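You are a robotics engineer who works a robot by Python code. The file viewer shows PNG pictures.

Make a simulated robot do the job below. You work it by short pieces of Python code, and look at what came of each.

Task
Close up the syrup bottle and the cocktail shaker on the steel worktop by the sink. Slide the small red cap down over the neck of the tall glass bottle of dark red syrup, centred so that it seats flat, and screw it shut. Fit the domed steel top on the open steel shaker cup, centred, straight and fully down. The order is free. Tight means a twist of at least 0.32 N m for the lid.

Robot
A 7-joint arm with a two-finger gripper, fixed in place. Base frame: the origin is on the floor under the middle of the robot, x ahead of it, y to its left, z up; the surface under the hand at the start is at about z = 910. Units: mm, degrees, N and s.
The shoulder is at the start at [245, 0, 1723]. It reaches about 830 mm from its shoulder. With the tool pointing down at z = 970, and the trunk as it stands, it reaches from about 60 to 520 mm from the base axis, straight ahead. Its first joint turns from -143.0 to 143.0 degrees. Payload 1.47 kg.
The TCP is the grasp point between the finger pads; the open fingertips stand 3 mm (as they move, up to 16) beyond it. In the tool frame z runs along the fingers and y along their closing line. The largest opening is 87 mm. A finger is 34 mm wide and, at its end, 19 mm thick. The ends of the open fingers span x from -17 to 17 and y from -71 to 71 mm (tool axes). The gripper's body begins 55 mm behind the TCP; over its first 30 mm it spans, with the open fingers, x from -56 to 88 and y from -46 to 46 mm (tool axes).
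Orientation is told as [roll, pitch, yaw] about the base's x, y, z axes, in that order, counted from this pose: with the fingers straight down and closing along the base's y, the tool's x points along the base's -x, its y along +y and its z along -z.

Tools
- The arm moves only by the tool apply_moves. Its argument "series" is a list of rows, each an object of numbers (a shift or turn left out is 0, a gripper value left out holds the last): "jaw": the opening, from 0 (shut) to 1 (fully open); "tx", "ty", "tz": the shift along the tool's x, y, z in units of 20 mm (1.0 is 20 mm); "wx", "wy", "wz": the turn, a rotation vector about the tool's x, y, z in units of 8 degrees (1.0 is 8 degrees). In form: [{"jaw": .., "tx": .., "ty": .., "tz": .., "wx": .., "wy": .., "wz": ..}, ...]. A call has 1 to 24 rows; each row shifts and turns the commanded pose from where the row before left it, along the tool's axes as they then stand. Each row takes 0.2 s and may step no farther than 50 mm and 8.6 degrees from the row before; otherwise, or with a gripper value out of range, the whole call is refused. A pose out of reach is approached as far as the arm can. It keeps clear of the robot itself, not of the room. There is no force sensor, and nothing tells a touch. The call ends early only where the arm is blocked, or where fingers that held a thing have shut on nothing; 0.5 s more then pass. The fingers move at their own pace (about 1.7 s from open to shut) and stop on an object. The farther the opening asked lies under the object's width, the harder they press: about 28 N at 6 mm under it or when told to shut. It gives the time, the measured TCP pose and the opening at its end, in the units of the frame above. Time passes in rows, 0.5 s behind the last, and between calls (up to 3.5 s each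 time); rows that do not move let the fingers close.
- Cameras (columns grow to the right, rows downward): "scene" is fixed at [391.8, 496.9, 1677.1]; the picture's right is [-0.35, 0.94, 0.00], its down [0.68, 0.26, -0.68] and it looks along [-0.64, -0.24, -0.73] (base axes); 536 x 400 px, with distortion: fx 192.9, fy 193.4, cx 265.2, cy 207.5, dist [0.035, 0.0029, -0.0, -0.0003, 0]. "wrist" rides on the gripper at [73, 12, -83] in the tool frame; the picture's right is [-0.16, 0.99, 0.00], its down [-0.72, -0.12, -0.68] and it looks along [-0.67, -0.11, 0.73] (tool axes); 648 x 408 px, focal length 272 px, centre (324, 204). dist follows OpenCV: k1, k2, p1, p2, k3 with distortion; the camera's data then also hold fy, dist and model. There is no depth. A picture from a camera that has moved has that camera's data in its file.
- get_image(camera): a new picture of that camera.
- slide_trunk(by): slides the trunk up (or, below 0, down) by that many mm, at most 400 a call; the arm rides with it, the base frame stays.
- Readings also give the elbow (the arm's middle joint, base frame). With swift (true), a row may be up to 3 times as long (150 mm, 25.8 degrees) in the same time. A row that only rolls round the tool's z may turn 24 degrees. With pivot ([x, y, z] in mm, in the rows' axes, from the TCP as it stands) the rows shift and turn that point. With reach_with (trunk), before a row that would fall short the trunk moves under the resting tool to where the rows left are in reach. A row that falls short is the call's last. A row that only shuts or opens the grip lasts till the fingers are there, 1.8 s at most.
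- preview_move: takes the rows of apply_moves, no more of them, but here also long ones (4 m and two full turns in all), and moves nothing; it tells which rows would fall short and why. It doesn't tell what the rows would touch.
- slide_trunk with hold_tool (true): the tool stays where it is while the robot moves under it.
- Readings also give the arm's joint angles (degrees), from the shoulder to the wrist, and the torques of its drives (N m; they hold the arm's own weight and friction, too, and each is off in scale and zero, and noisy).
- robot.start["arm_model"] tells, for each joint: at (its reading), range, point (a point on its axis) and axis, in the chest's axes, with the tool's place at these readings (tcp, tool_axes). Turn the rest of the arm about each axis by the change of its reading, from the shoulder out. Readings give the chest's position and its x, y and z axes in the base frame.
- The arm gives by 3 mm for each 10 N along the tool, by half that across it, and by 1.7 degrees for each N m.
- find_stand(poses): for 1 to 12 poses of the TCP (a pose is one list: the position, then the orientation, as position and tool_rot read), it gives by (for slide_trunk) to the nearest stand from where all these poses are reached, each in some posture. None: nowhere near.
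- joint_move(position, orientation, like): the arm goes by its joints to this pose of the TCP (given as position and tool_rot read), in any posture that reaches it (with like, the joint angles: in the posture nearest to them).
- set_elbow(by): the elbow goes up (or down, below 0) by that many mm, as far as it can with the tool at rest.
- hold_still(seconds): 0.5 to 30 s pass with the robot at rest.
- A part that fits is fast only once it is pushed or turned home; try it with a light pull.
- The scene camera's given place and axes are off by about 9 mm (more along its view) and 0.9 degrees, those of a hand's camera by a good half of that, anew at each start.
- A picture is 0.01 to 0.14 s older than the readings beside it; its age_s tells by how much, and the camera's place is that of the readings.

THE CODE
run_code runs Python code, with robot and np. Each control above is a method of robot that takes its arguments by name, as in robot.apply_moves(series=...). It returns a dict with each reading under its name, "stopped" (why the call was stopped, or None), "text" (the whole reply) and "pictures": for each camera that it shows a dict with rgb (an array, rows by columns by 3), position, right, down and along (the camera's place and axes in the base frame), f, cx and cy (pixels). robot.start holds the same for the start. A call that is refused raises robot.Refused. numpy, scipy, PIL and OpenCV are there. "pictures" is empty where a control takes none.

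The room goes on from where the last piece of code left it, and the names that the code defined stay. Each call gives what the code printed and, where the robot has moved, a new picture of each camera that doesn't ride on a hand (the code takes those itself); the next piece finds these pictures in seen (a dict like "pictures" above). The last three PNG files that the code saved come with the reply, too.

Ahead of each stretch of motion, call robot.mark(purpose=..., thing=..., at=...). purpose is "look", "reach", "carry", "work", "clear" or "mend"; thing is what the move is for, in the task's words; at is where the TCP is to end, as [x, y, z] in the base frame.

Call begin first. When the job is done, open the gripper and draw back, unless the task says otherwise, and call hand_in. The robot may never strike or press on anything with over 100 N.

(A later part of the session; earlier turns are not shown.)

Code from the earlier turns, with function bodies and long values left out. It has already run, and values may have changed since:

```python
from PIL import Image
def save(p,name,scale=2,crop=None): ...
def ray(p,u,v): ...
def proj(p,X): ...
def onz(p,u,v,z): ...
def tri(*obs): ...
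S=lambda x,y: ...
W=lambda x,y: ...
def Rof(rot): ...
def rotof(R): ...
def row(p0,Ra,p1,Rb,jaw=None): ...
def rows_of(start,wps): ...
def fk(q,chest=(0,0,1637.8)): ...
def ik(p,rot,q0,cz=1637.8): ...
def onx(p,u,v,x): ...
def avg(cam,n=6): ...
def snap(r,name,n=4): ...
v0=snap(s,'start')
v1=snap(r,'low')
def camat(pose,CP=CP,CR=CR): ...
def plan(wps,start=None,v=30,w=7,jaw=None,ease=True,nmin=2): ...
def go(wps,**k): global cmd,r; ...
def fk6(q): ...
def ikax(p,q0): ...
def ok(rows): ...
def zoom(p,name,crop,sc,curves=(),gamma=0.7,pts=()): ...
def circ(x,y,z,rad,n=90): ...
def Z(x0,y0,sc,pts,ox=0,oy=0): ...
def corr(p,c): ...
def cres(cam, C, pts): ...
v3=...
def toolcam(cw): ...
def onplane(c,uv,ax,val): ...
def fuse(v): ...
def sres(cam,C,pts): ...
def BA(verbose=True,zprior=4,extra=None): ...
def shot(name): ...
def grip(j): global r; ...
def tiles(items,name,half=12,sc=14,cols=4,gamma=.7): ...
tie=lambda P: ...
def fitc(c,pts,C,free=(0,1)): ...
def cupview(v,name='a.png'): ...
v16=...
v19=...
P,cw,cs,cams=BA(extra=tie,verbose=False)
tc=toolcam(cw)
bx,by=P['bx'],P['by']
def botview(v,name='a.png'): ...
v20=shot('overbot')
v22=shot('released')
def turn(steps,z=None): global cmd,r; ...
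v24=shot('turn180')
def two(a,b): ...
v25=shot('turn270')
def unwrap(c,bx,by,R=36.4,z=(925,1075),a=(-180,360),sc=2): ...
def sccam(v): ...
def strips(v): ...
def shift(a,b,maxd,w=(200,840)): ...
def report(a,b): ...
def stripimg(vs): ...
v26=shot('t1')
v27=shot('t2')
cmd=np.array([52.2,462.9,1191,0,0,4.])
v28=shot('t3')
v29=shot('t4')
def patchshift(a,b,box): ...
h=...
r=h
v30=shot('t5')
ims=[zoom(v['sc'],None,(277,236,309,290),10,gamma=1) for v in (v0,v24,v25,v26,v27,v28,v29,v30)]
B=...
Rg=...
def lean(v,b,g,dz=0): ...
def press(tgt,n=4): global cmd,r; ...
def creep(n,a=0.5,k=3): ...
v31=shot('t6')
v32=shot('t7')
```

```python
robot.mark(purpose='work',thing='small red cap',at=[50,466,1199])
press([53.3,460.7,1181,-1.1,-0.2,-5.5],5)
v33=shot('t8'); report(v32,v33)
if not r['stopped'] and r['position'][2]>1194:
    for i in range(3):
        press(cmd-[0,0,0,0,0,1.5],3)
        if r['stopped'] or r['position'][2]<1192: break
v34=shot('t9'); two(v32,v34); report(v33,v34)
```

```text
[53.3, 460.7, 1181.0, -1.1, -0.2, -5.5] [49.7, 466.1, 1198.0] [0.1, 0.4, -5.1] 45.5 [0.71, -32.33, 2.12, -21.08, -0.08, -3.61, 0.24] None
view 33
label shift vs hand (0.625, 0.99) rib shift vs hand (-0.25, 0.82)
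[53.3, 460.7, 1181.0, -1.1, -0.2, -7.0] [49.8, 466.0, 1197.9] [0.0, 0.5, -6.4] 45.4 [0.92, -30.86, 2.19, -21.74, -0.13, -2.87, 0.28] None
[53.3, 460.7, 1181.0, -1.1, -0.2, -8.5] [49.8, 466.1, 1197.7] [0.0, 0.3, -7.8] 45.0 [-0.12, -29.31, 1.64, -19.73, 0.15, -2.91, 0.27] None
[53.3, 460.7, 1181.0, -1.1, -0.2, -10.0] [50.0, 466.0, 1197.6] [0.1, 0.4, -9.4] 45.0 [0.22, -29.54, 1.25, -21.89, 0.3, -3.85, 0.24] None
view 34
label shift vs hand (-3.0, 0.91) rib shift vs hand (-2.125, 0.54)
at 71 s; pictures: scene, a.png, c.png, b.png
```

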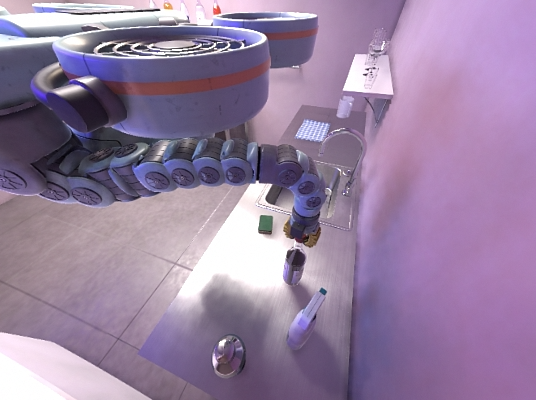

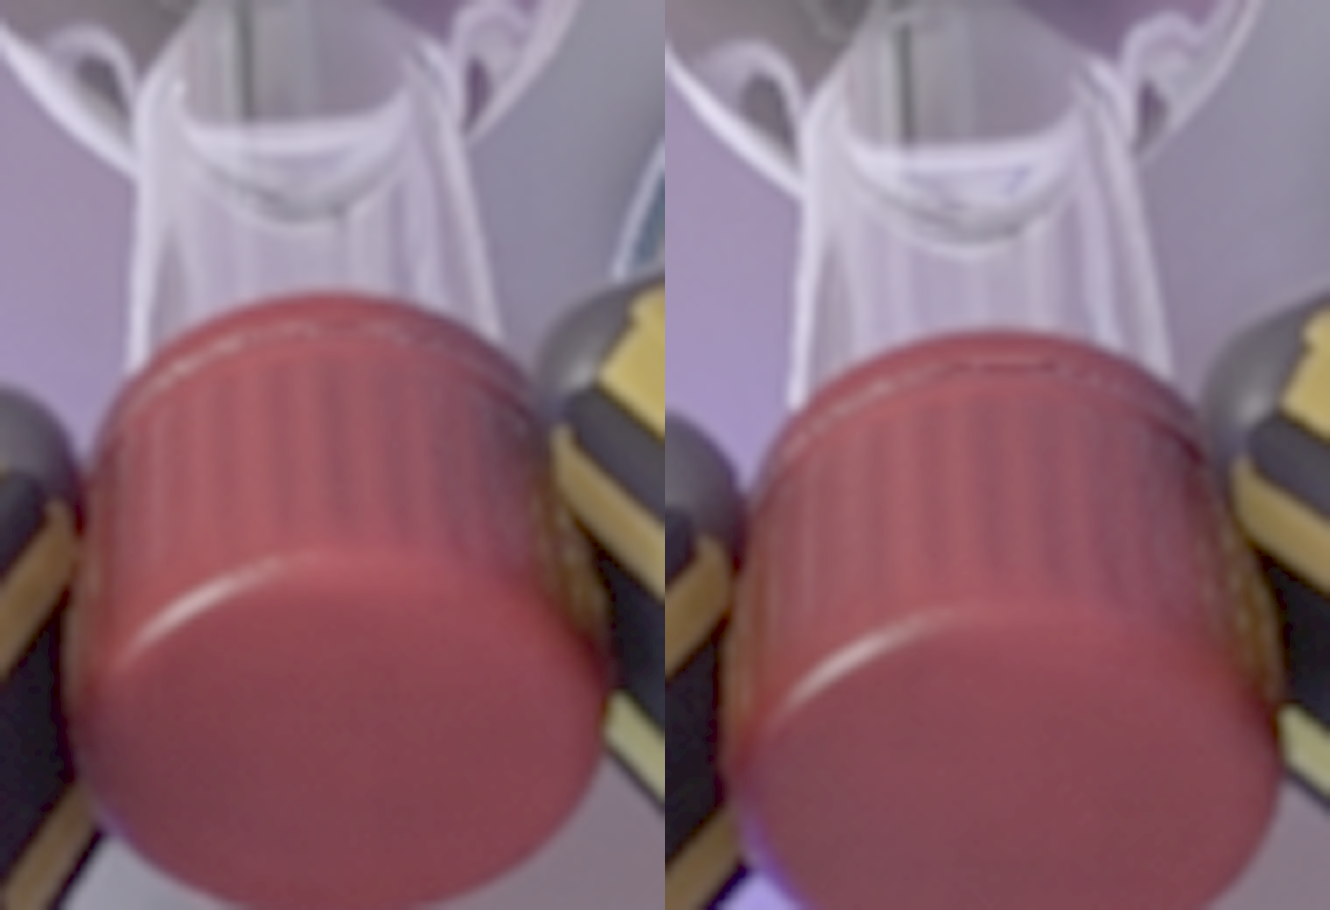

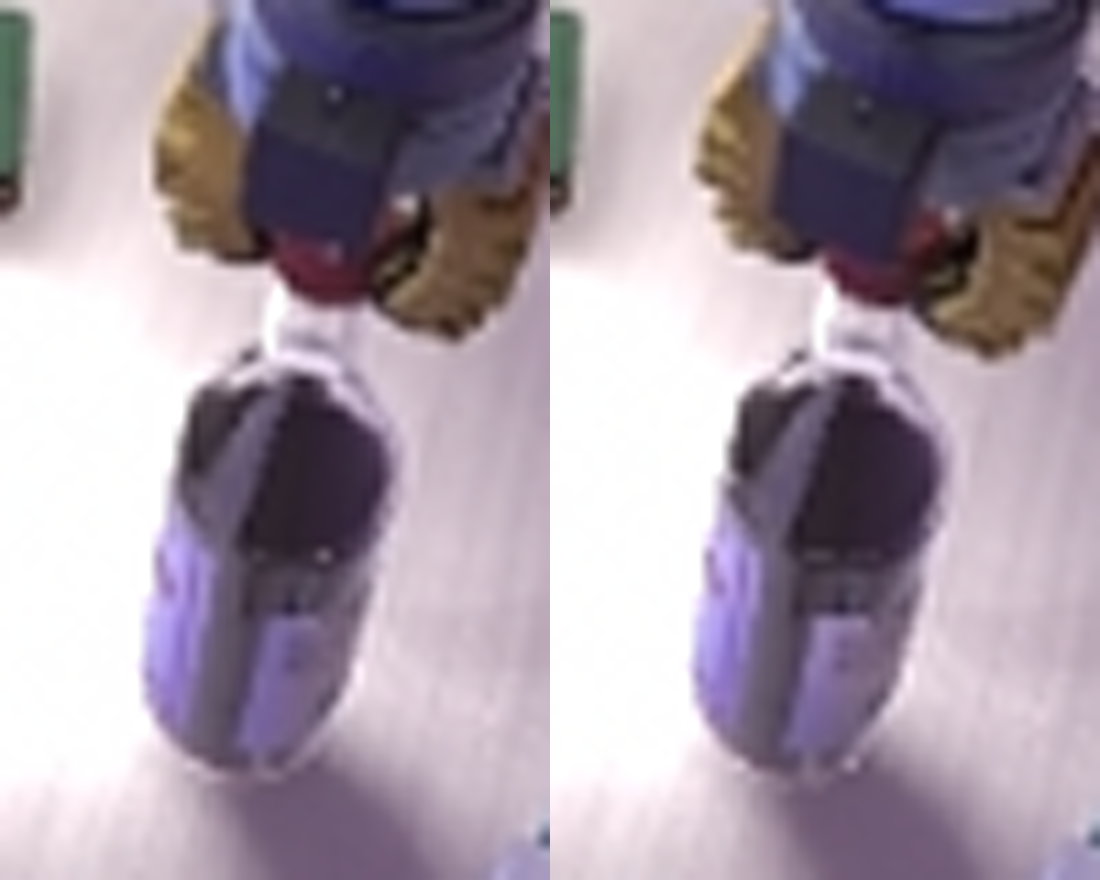

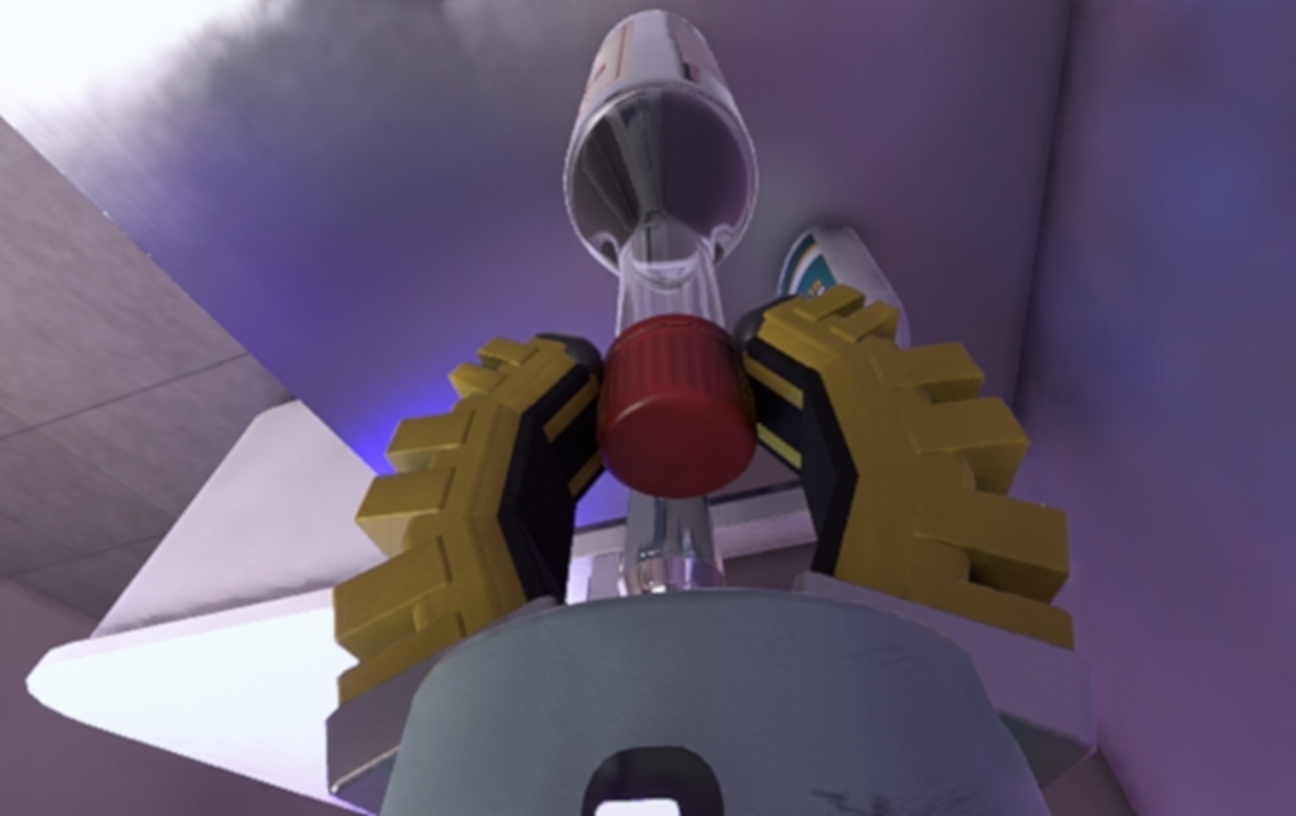

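```python
robot.mark(purpose='work',thing='small red cap',at=[50,466,1195])
press([53.4,460.9,1175,-1.3,-0.4,-10.5],5)
v35=shot('t10'); report(v34,v35)
if not r['stopped'] and r['position'][2]>1188:
    for i in range(3):
        press(cmd-[0,0,0,0,0,1.5],2)
        if r['stopped'] or r['position'][2]<1188: break
v36=shot('t11'); two(v34,v36); report(v35,v36)
```

```text
[53.4, 460.9, 1175.0, -1.3, -0.4, -10.5] [50.1, 468.2, 1194.6] [-0.2, 0.0, -10.3] 46.8 [0.39, -40.39, 1.49, -27.62, -0.05, -2.18, 0.09] None
view 35
label shift vs hand (1.625, 0.88) rib shift vs hand (0.0, 0.45)
[53.4, 460.9, 1175.0, -1.3, -0.4, -12.0] [50.7, 465.7, 1187.4] [0.1, 0.0, -12.1] 32.9 [-0.26, -19.66, 0.18, -16.16, 0.32, -3.22, -0.14] None
view 36
label shift vs hand (-2.5, 0.96) rib shift vs hand (-0.125, 0.67)
at 73 s; pictures: scene, a.png, c.png, b.png
```

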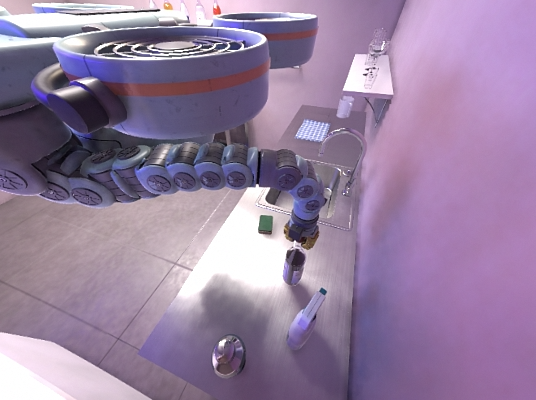

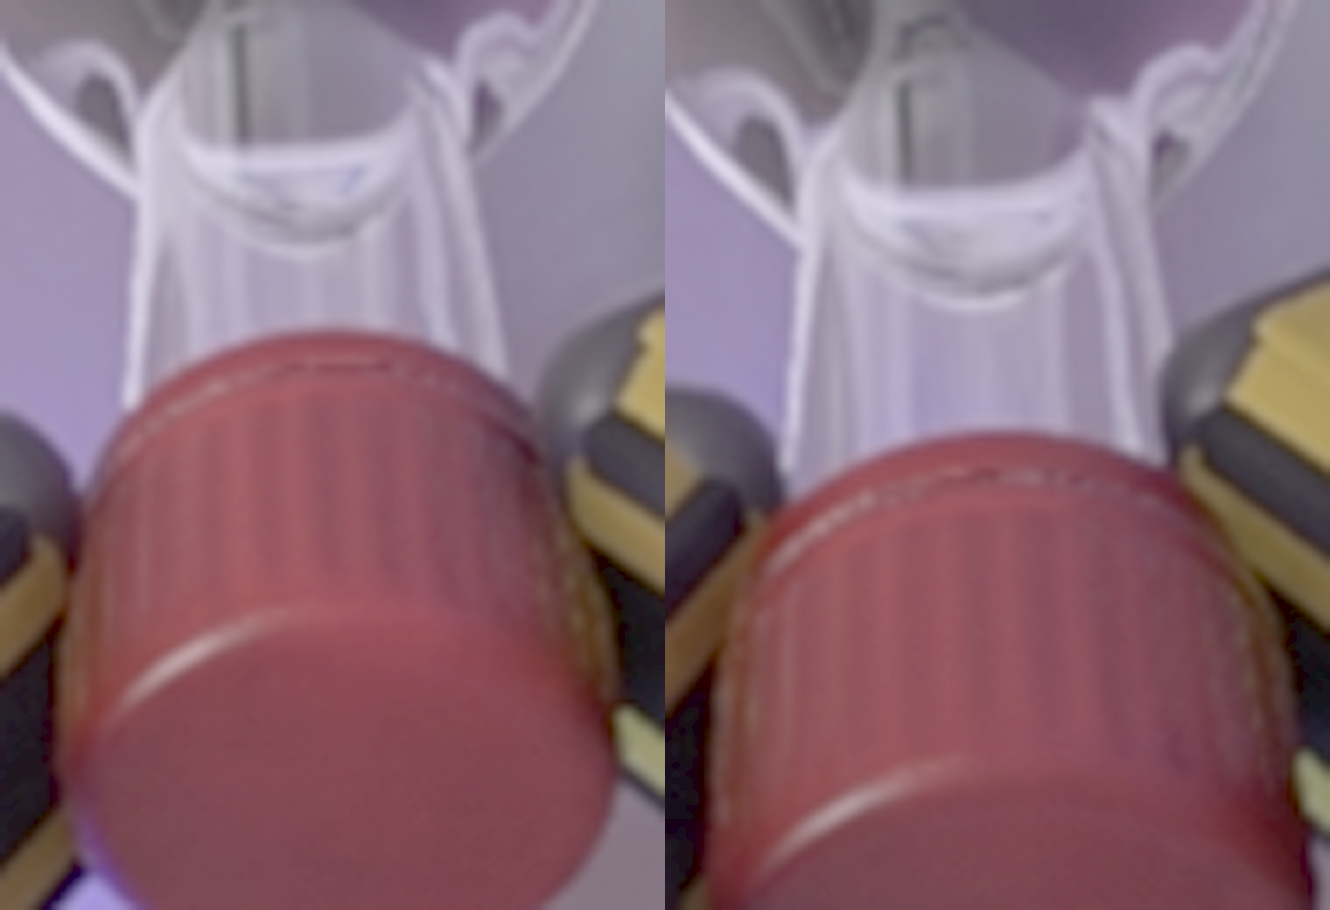

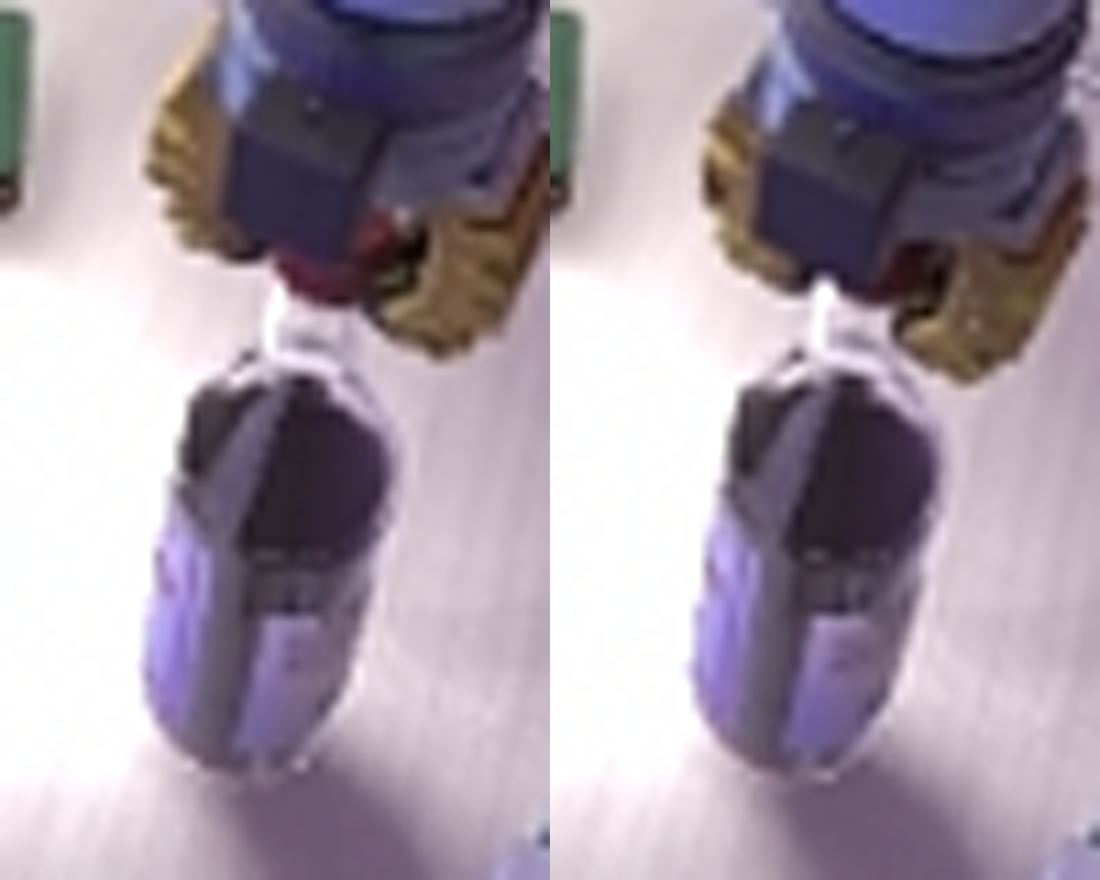

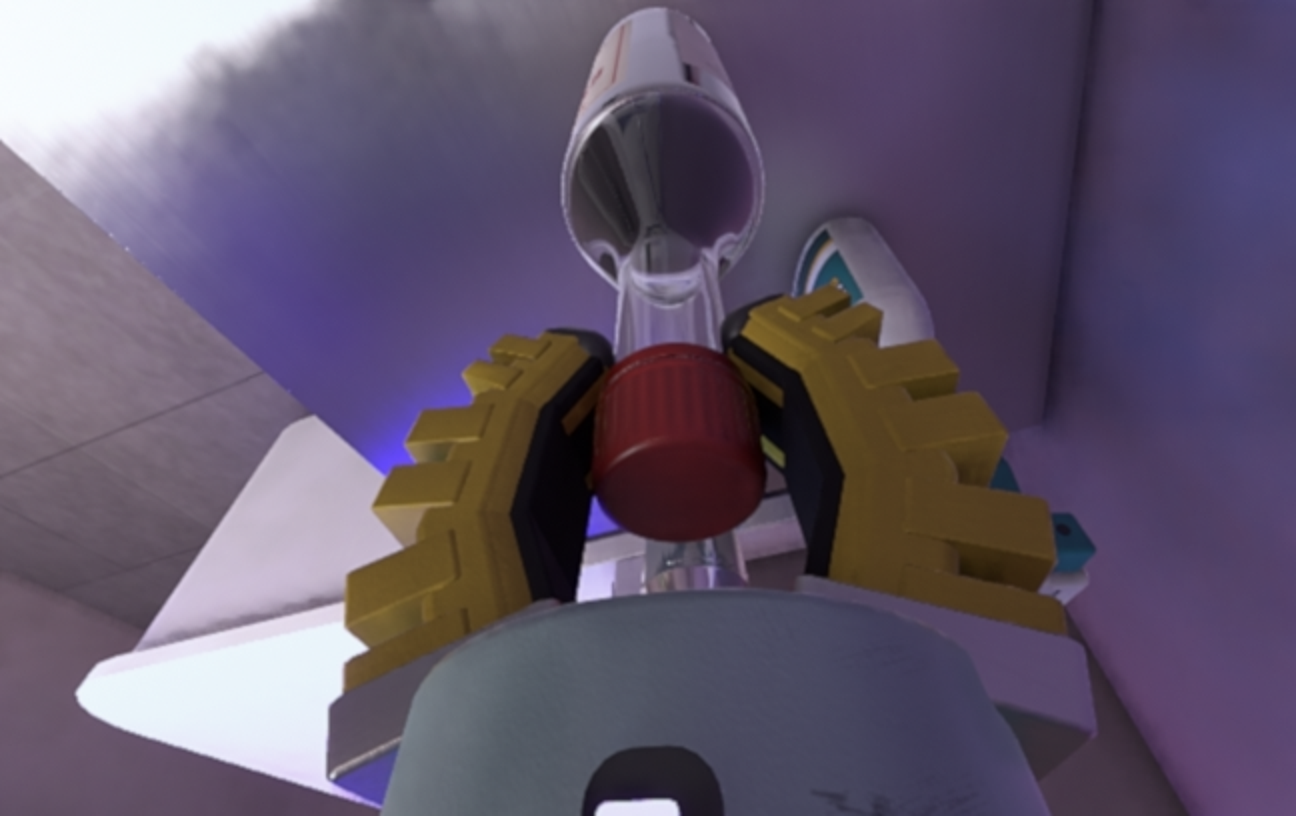

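```python
ims=[zoom(v['w'],None,(235,250,455,320),6,gamma=.5) for v in (v1,v3,v16,v19)]
Image.fromarray(np.vstack(ims[:3])).save('a.png')
for nm,pts in dict(open=[(395,392),(460,490),(530,592),(548,598),(965,315),(900,440),(830,565),(812,566),(803,585)],w71=[(470,365),(493,500),(530,597),(882,300),(845,470),(818,565)]).items():
    print(nm,[onplane(tc,np.array(a)/2,0,17)[1:].round(1).tolist() for a in pts])
A=zoom(v0['sc'],None,(255,85,325,150),9,gamma=.7); B_=zoom(v1['sc'],None,(255,145,325,210),9,gamma=.7)
Image.fromarray(np.hstack([A,B_])).save('b.png')
ims=[unwrap(c,x,y,a=(90,450),sc=3) for c,x,y in ((cams[1],bx,by),(corr(v36['w'],cw),50.3,465.8),(sccam(v0),bx,by),(sccam(v36),50.3,465.8))]
Image.fromarray(np.vstack(ims)).save('c.png')
```

```text
open [[-53.9, -2.0], [-33.3, -29.4], [-19.0, -48.0], [-16.4, -49.1], [52.8, -3.4], [33.0, -30.0], [18.8, -48.3], [16.6, -48.2], [15.1, -50.5]]
w71 [[-39.6, 3.3], [-27.3, -32.2], [-18.8, -48.7], [41.3, 4.7], [24.3, -34.2], [17.4, -48.1]]
at 73 s; pictures: a.png, b.png, c.png
```

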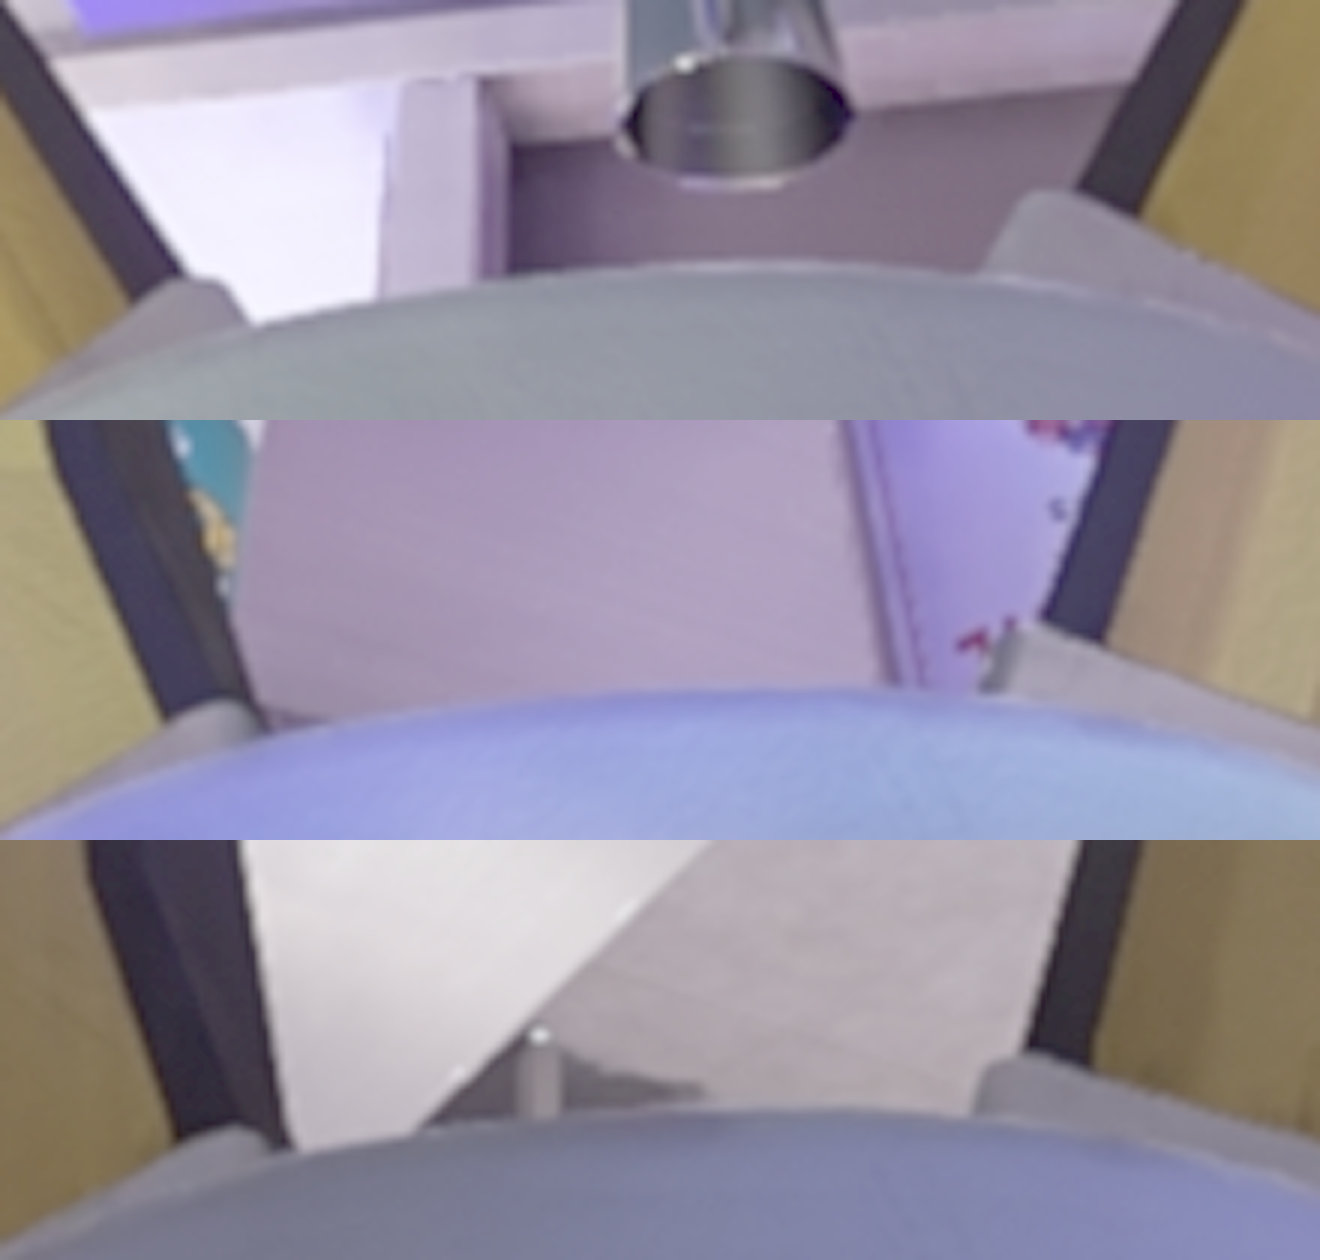

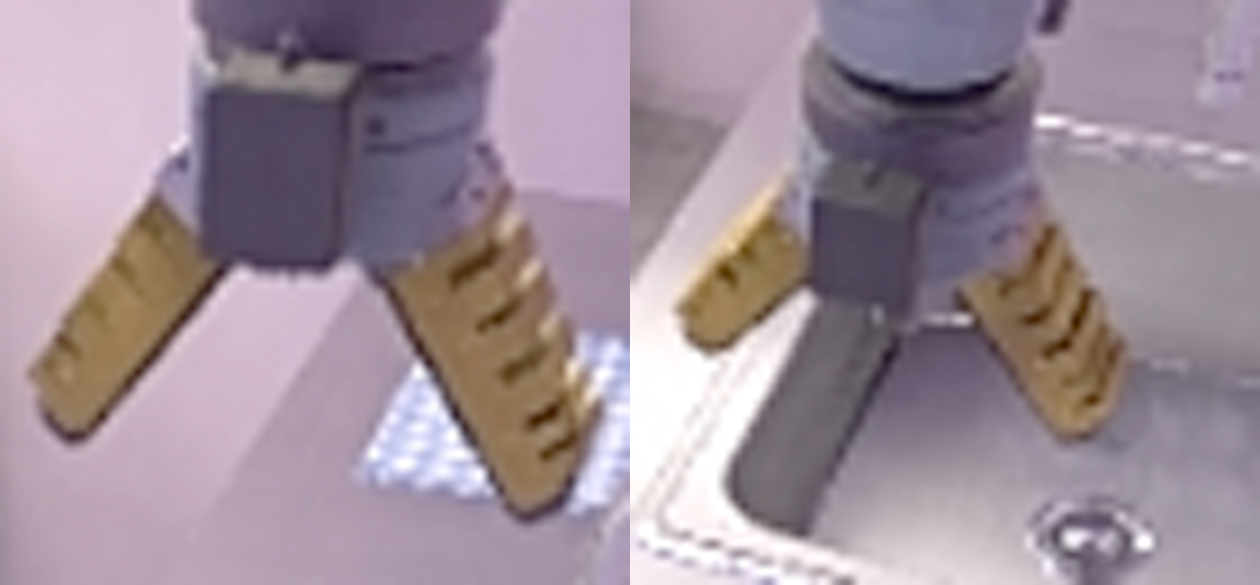

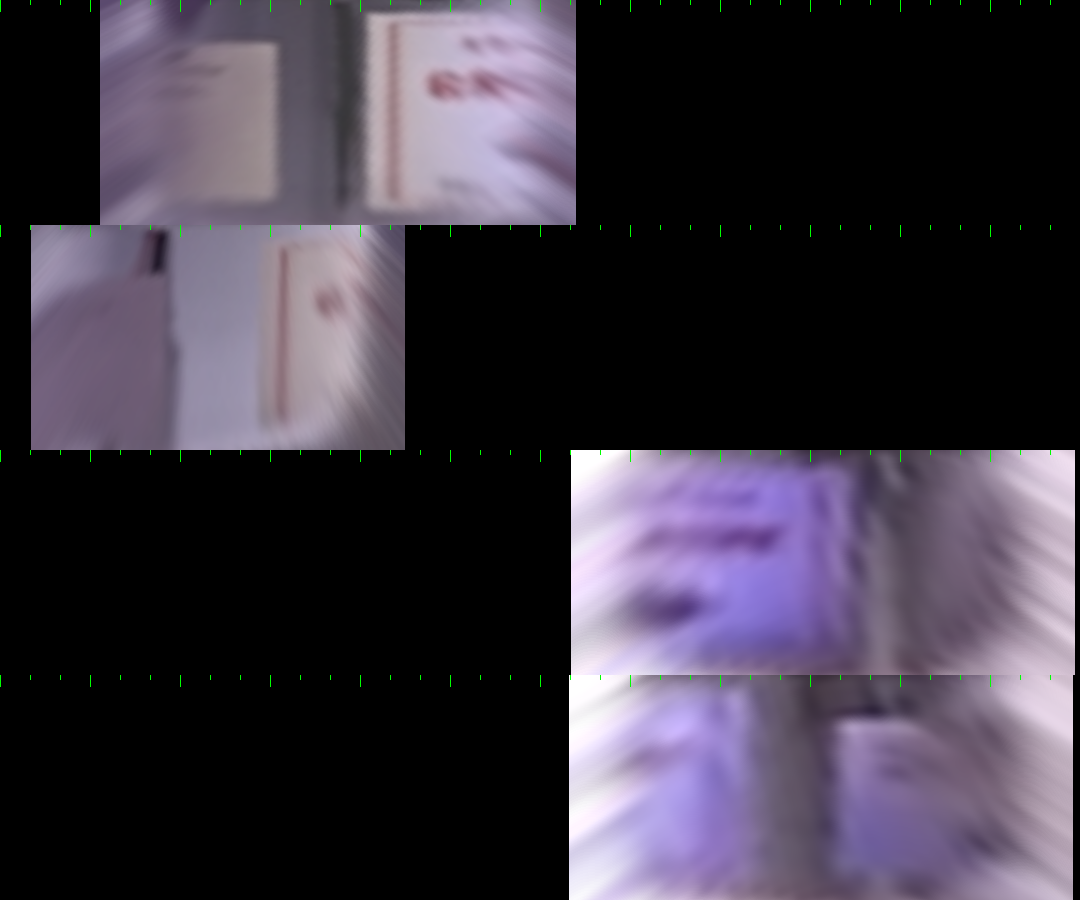

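```python
robot.mark(purpose='mend',thing='syrup bottle',at=[51,466,1190])
pts=[list(cmd+(np.array([51,466,1190,0,0,-12])-cmd)*f) for f in (.25,.55,.85,1)]+[[51,466,1190,0,0,y] for y in (-9,-3,5,13,21,27,30)]
rows=rows_of(cmd,pts)
if ok(rows):
    r=robot.apply_moves(series=rows); cmd=np.array(pts[-1],float); print(r['text'])
    v37=shot('back')
    if not r['stopped']:
        grip(1.0); v38=shot('open'); two(v37,v38)
        print(robot.preview_move(series=rows_of(cmd,[[51,466,1160,0,0,30],[53,461,1137,-1,-.5,30],[53,461,1137,-1,-.5,10]]))['text'])
```

```text
11 every row is in reach
clock: 75.9
position: [50.5, 465.2, 1190.4]
tool_rot: [0.1, 0.1, 29.8]
width: 27.0
joint angles: [-104.7, 32.5, -5.5, -2.3, 1.5, -29.3, 85.6]
joint torques: [-0.64, 18.43, 0.93, 6.34, 0.07, 0.94, -0.14]
elbow: [120.9, 322.4, 1437.9]
joints allow a turn about the tool's z of: [60.0, -260.0]
trunk travel left (down, up): [-851.0, 389.0]
chest position: [-0.2, -0.4, 1475.0]
chest axes: [[1.0, 0.0, 0.0], [0.0, 1.0, -0.0004], [0.0, 0.0004, 1.0]]
view 37
clock: 77.2
position: [50.6, 464.7, 1190.4]
tool_rot: [0.2, 0.0, 29.9]
width: 87.0
joint angles: [-104.4, 32.9, -5.7, -3.0, 1.8, -28.8, 85.7]
joint torques: [0.07, 13.88, 1.14, 3.41, 0.12, 0.01, -0.08]
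elbow: [120.5, 324.8, 1445.8]
joints allow a turn about the tool's z of: [60.0, -260.0]
trunk travel left (down, up): [-851.0, 389.0]
chest position: [-0.2, -0.2, 1475.0]
chest axes: [[1.0, 0.0, 0.0], [0.0, 1.0, 0.0], [0.0, 0.0, 1.0]]
view 38
every row is in reach
at 77 s; pictures: scene, a.png, c.png, b.png
```

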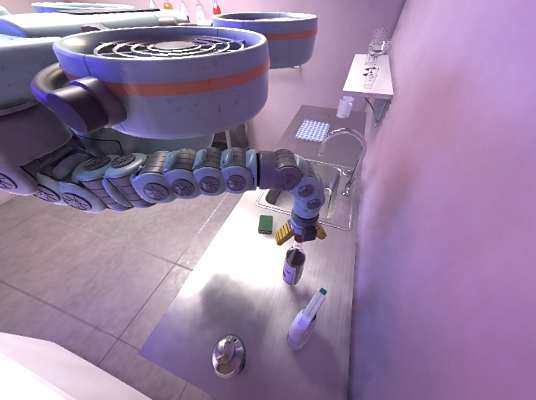

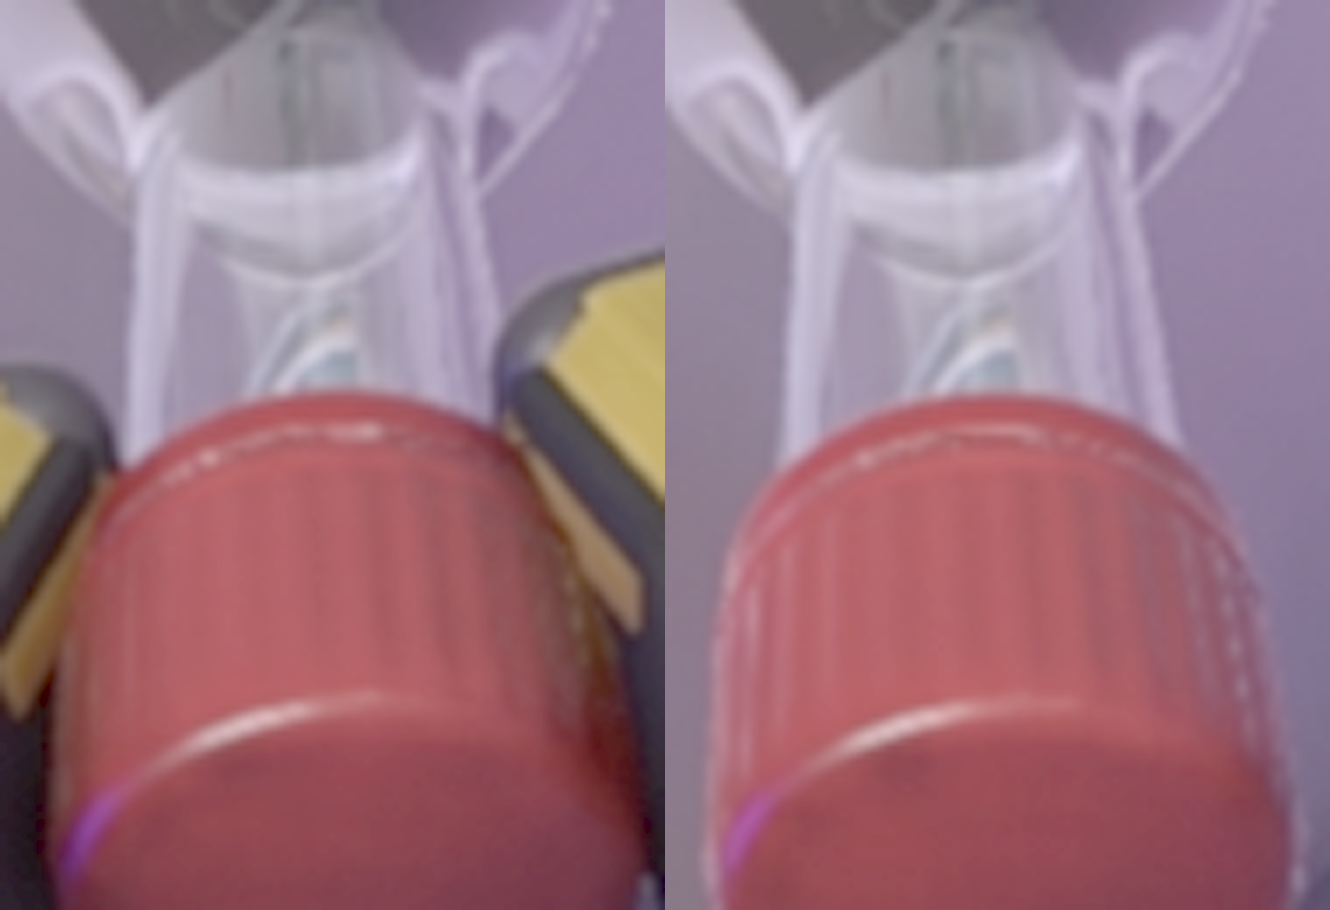

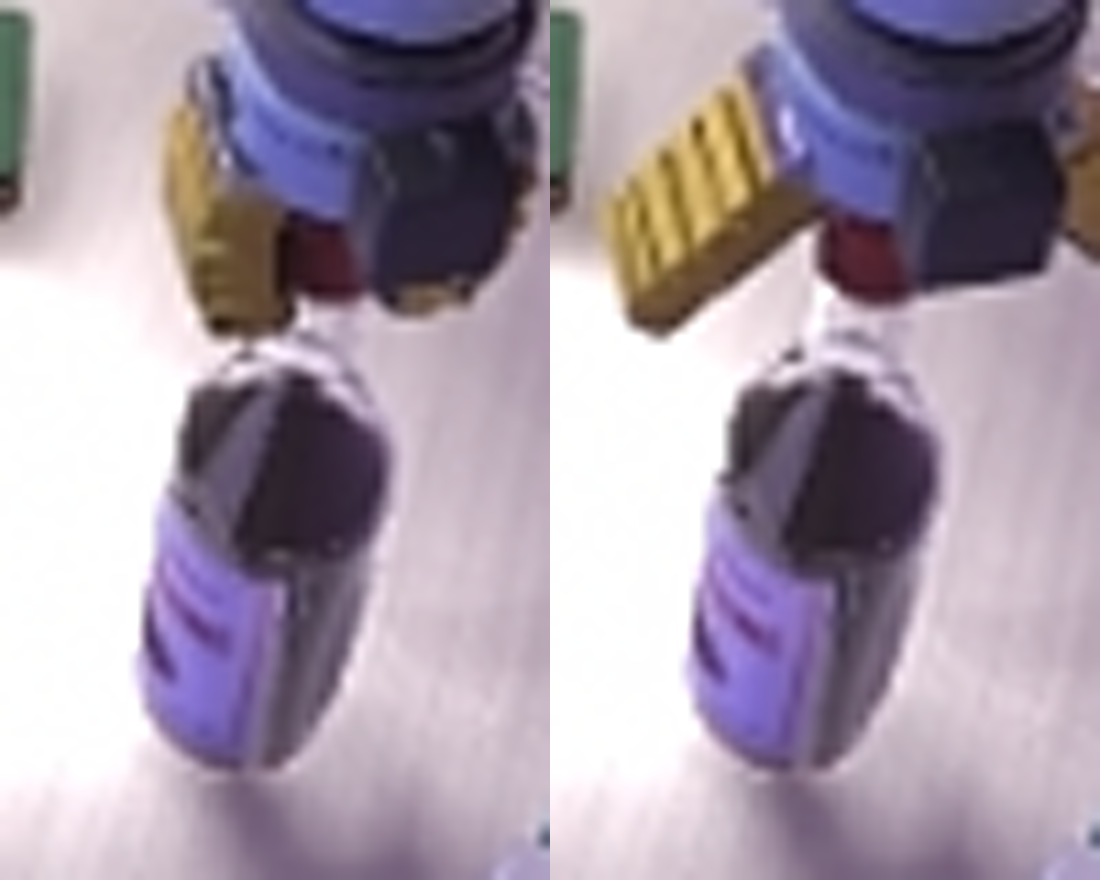

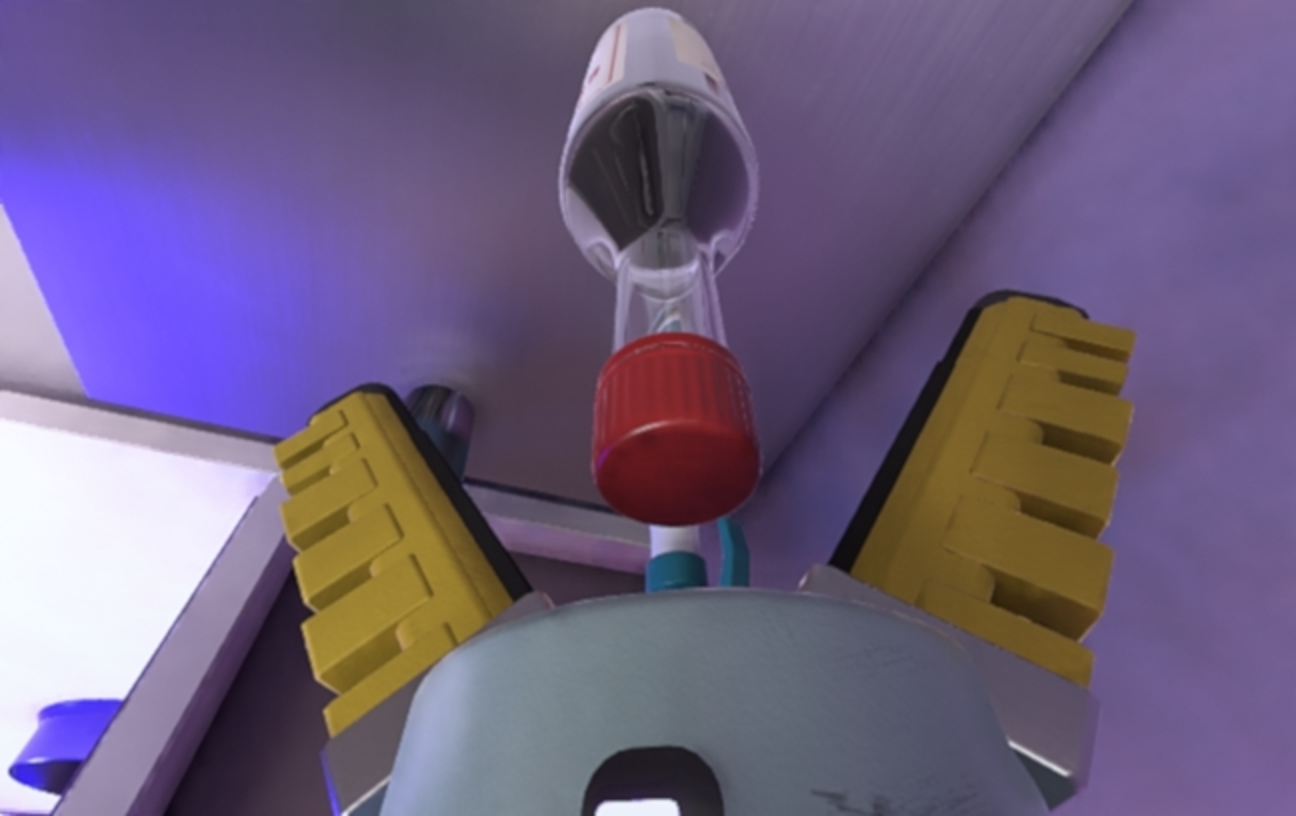

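```python
robot.mark(purpose='work',thing='small red cap',at=[51,465,1157])
pts=[[51.3,465.4,z,0,0,30] for z in (1186,1178,1170,1164,1160,1157,1154.5)]
r=robot.apply_moves(series=rows_of(cmd,pts)); cmd=np.array(pts[-1],float); print(r['text'])
v39=shot('fork'); two(v38,v39); zoom(v39['w'],'a.png',(235,190,455,320),6,gamma=.55)
```

```text
clock: 79.6
position: [49.3, 466.3, 1156.2]
tool_rot: [0.3, 0.0, 29.9]
width: 87.3
joint angles: [-112.8, 29.7, 0.1, -0.5, 0.1, -29.0, 82.8]
joint torques: [-0.27, 4.75, 0.92, 3.63, 0.2, -0.95, -0.11]
elbow: [109.8, 317.1, 1411.4]
joints allow a turn about the tool's z of: [20.0, -60.0]
trunk travel left (down, up): [-856.0, 384.0]
chest position: [0.4, 0.9, 1480.7]
chest axes: [[1.0, 0.0, 0.0], [0.0, 1.0, 0.0003], [0.0, -0.0003, 1.0]]
view 39
at 80 s; pictures: scene, c.png, b.png, a.png
```

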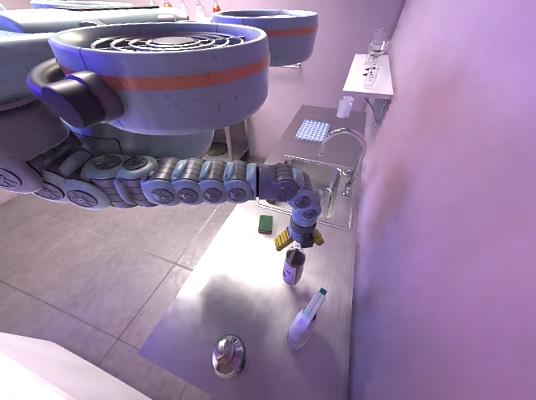

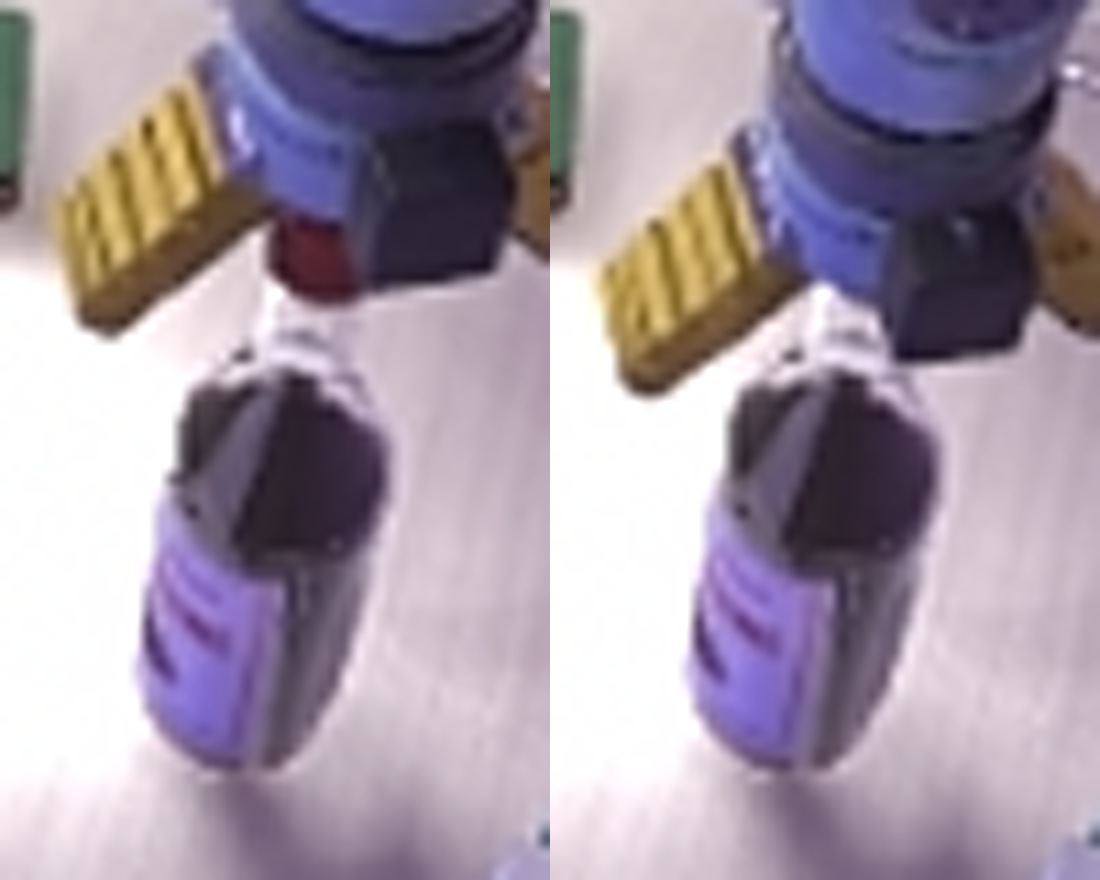

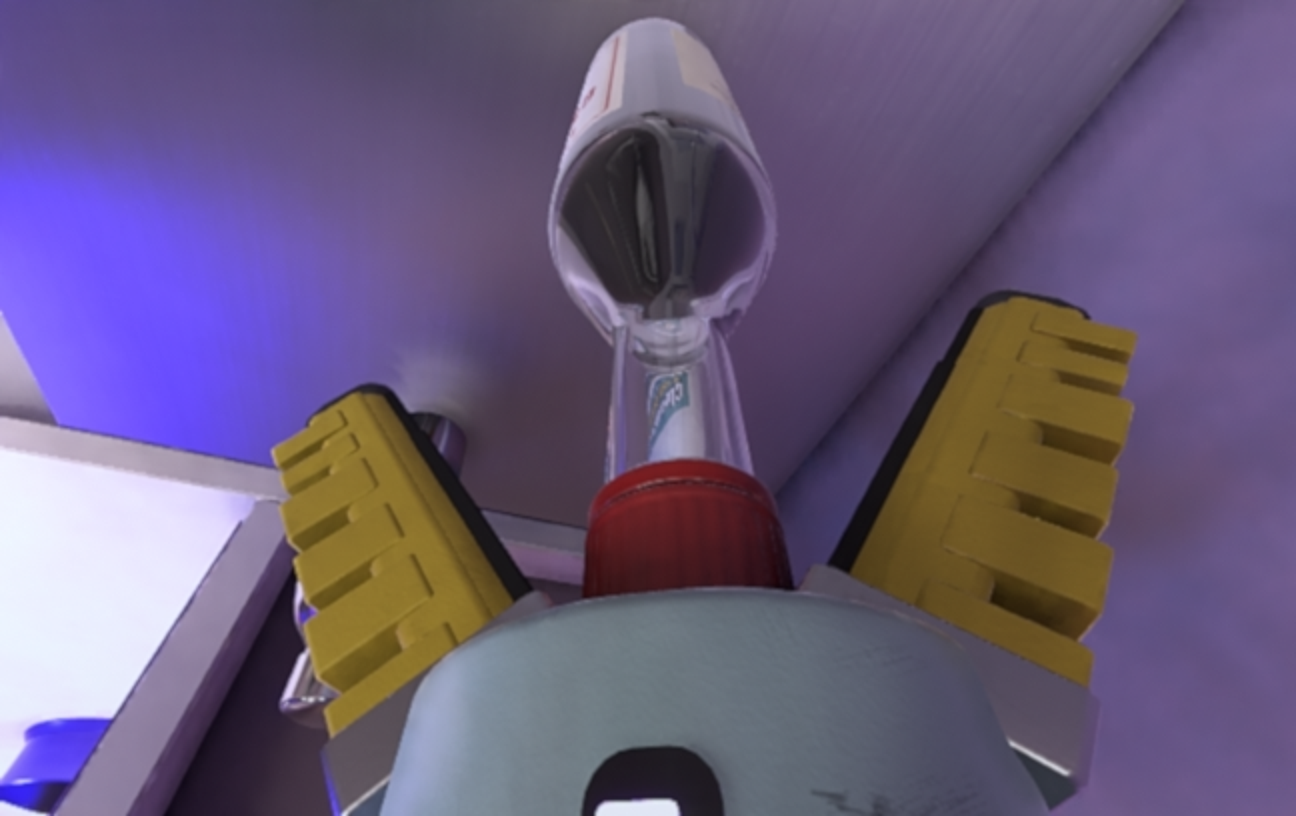

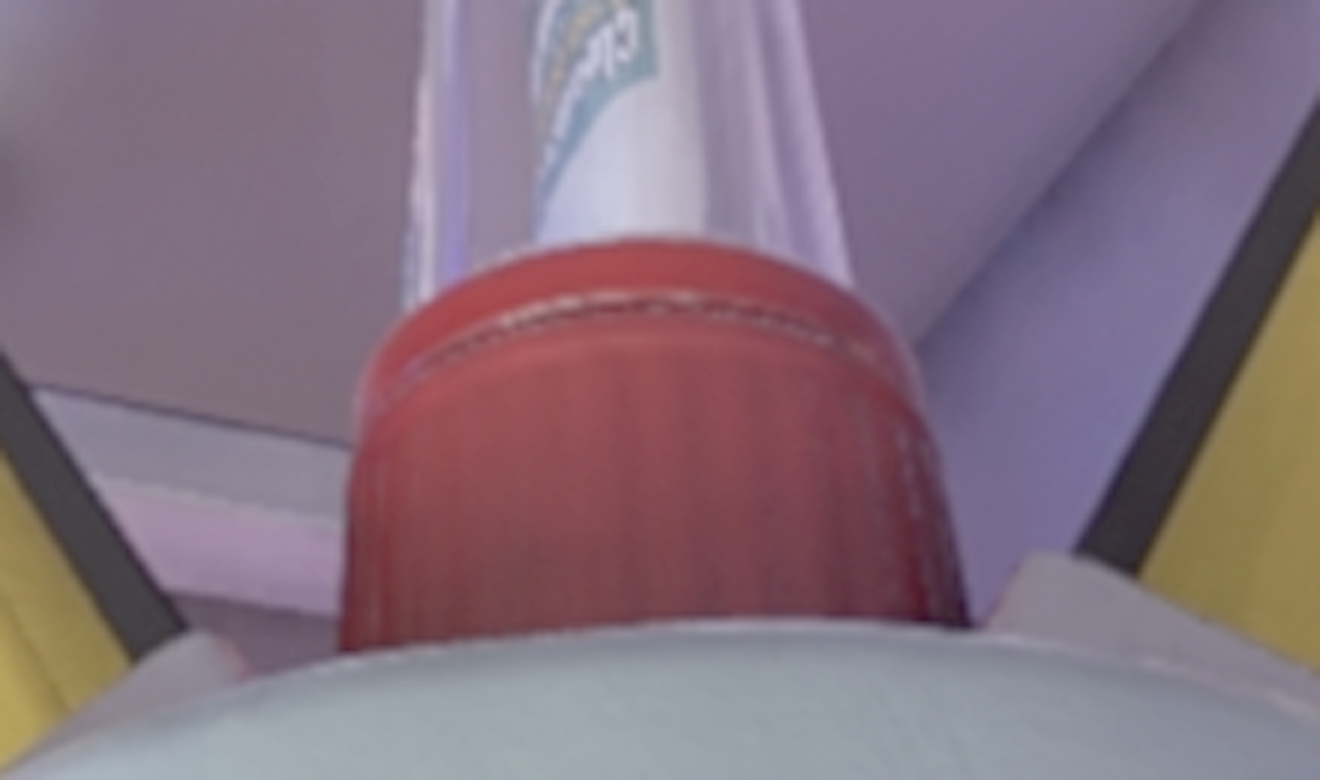

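```python
robot.mark(purpose='work',thing='small red cap',at=[50.5,465,1155])
def pz(d,yaw): return [51.0+0.15*d,465.6-0.3*d,1156-d,-0.06*d,-0.022*d,yaw]
press(pz(10,30),4); v40=shot('f1'); print(r['joint angles'],r['chest position'],r['chest axes'][2])
print(patchshift(v38['sc']['rgb'],v39['sc']['rgb'],(283,250,308,264)),patchshift(v38['sc']['rgb'],v40['sc']['rgb'],(283,250,308,264)))
two(v39,v40); zoom(v40['w'],'a.png',(235,190,455,320),6,gamma=.55)
```

```text
[52.5, 462.6, 1146.0, -0.6, -0.2, 30.0] [51.2, 466.7, 1156.0] [0.1, -0.5, 29.9] 87.3 [0.32, -11.97, 1.19, -11.45, 0.0, -0.78, -0.12] None
view 40
[-112.9, 28.9, 0.0, 0.5, -0.3, -29.6, 83.0] [-0.3, 0.8, 1484.4] [-0.0002, -0.0015, 1.0]
(array([0.02, 0.19], dtype=float32), 1.0) (array([0.  , 0.21], dtype=float32), 1.0)
at 81 s; pictures: scene, c.png, b.png, a.png
```

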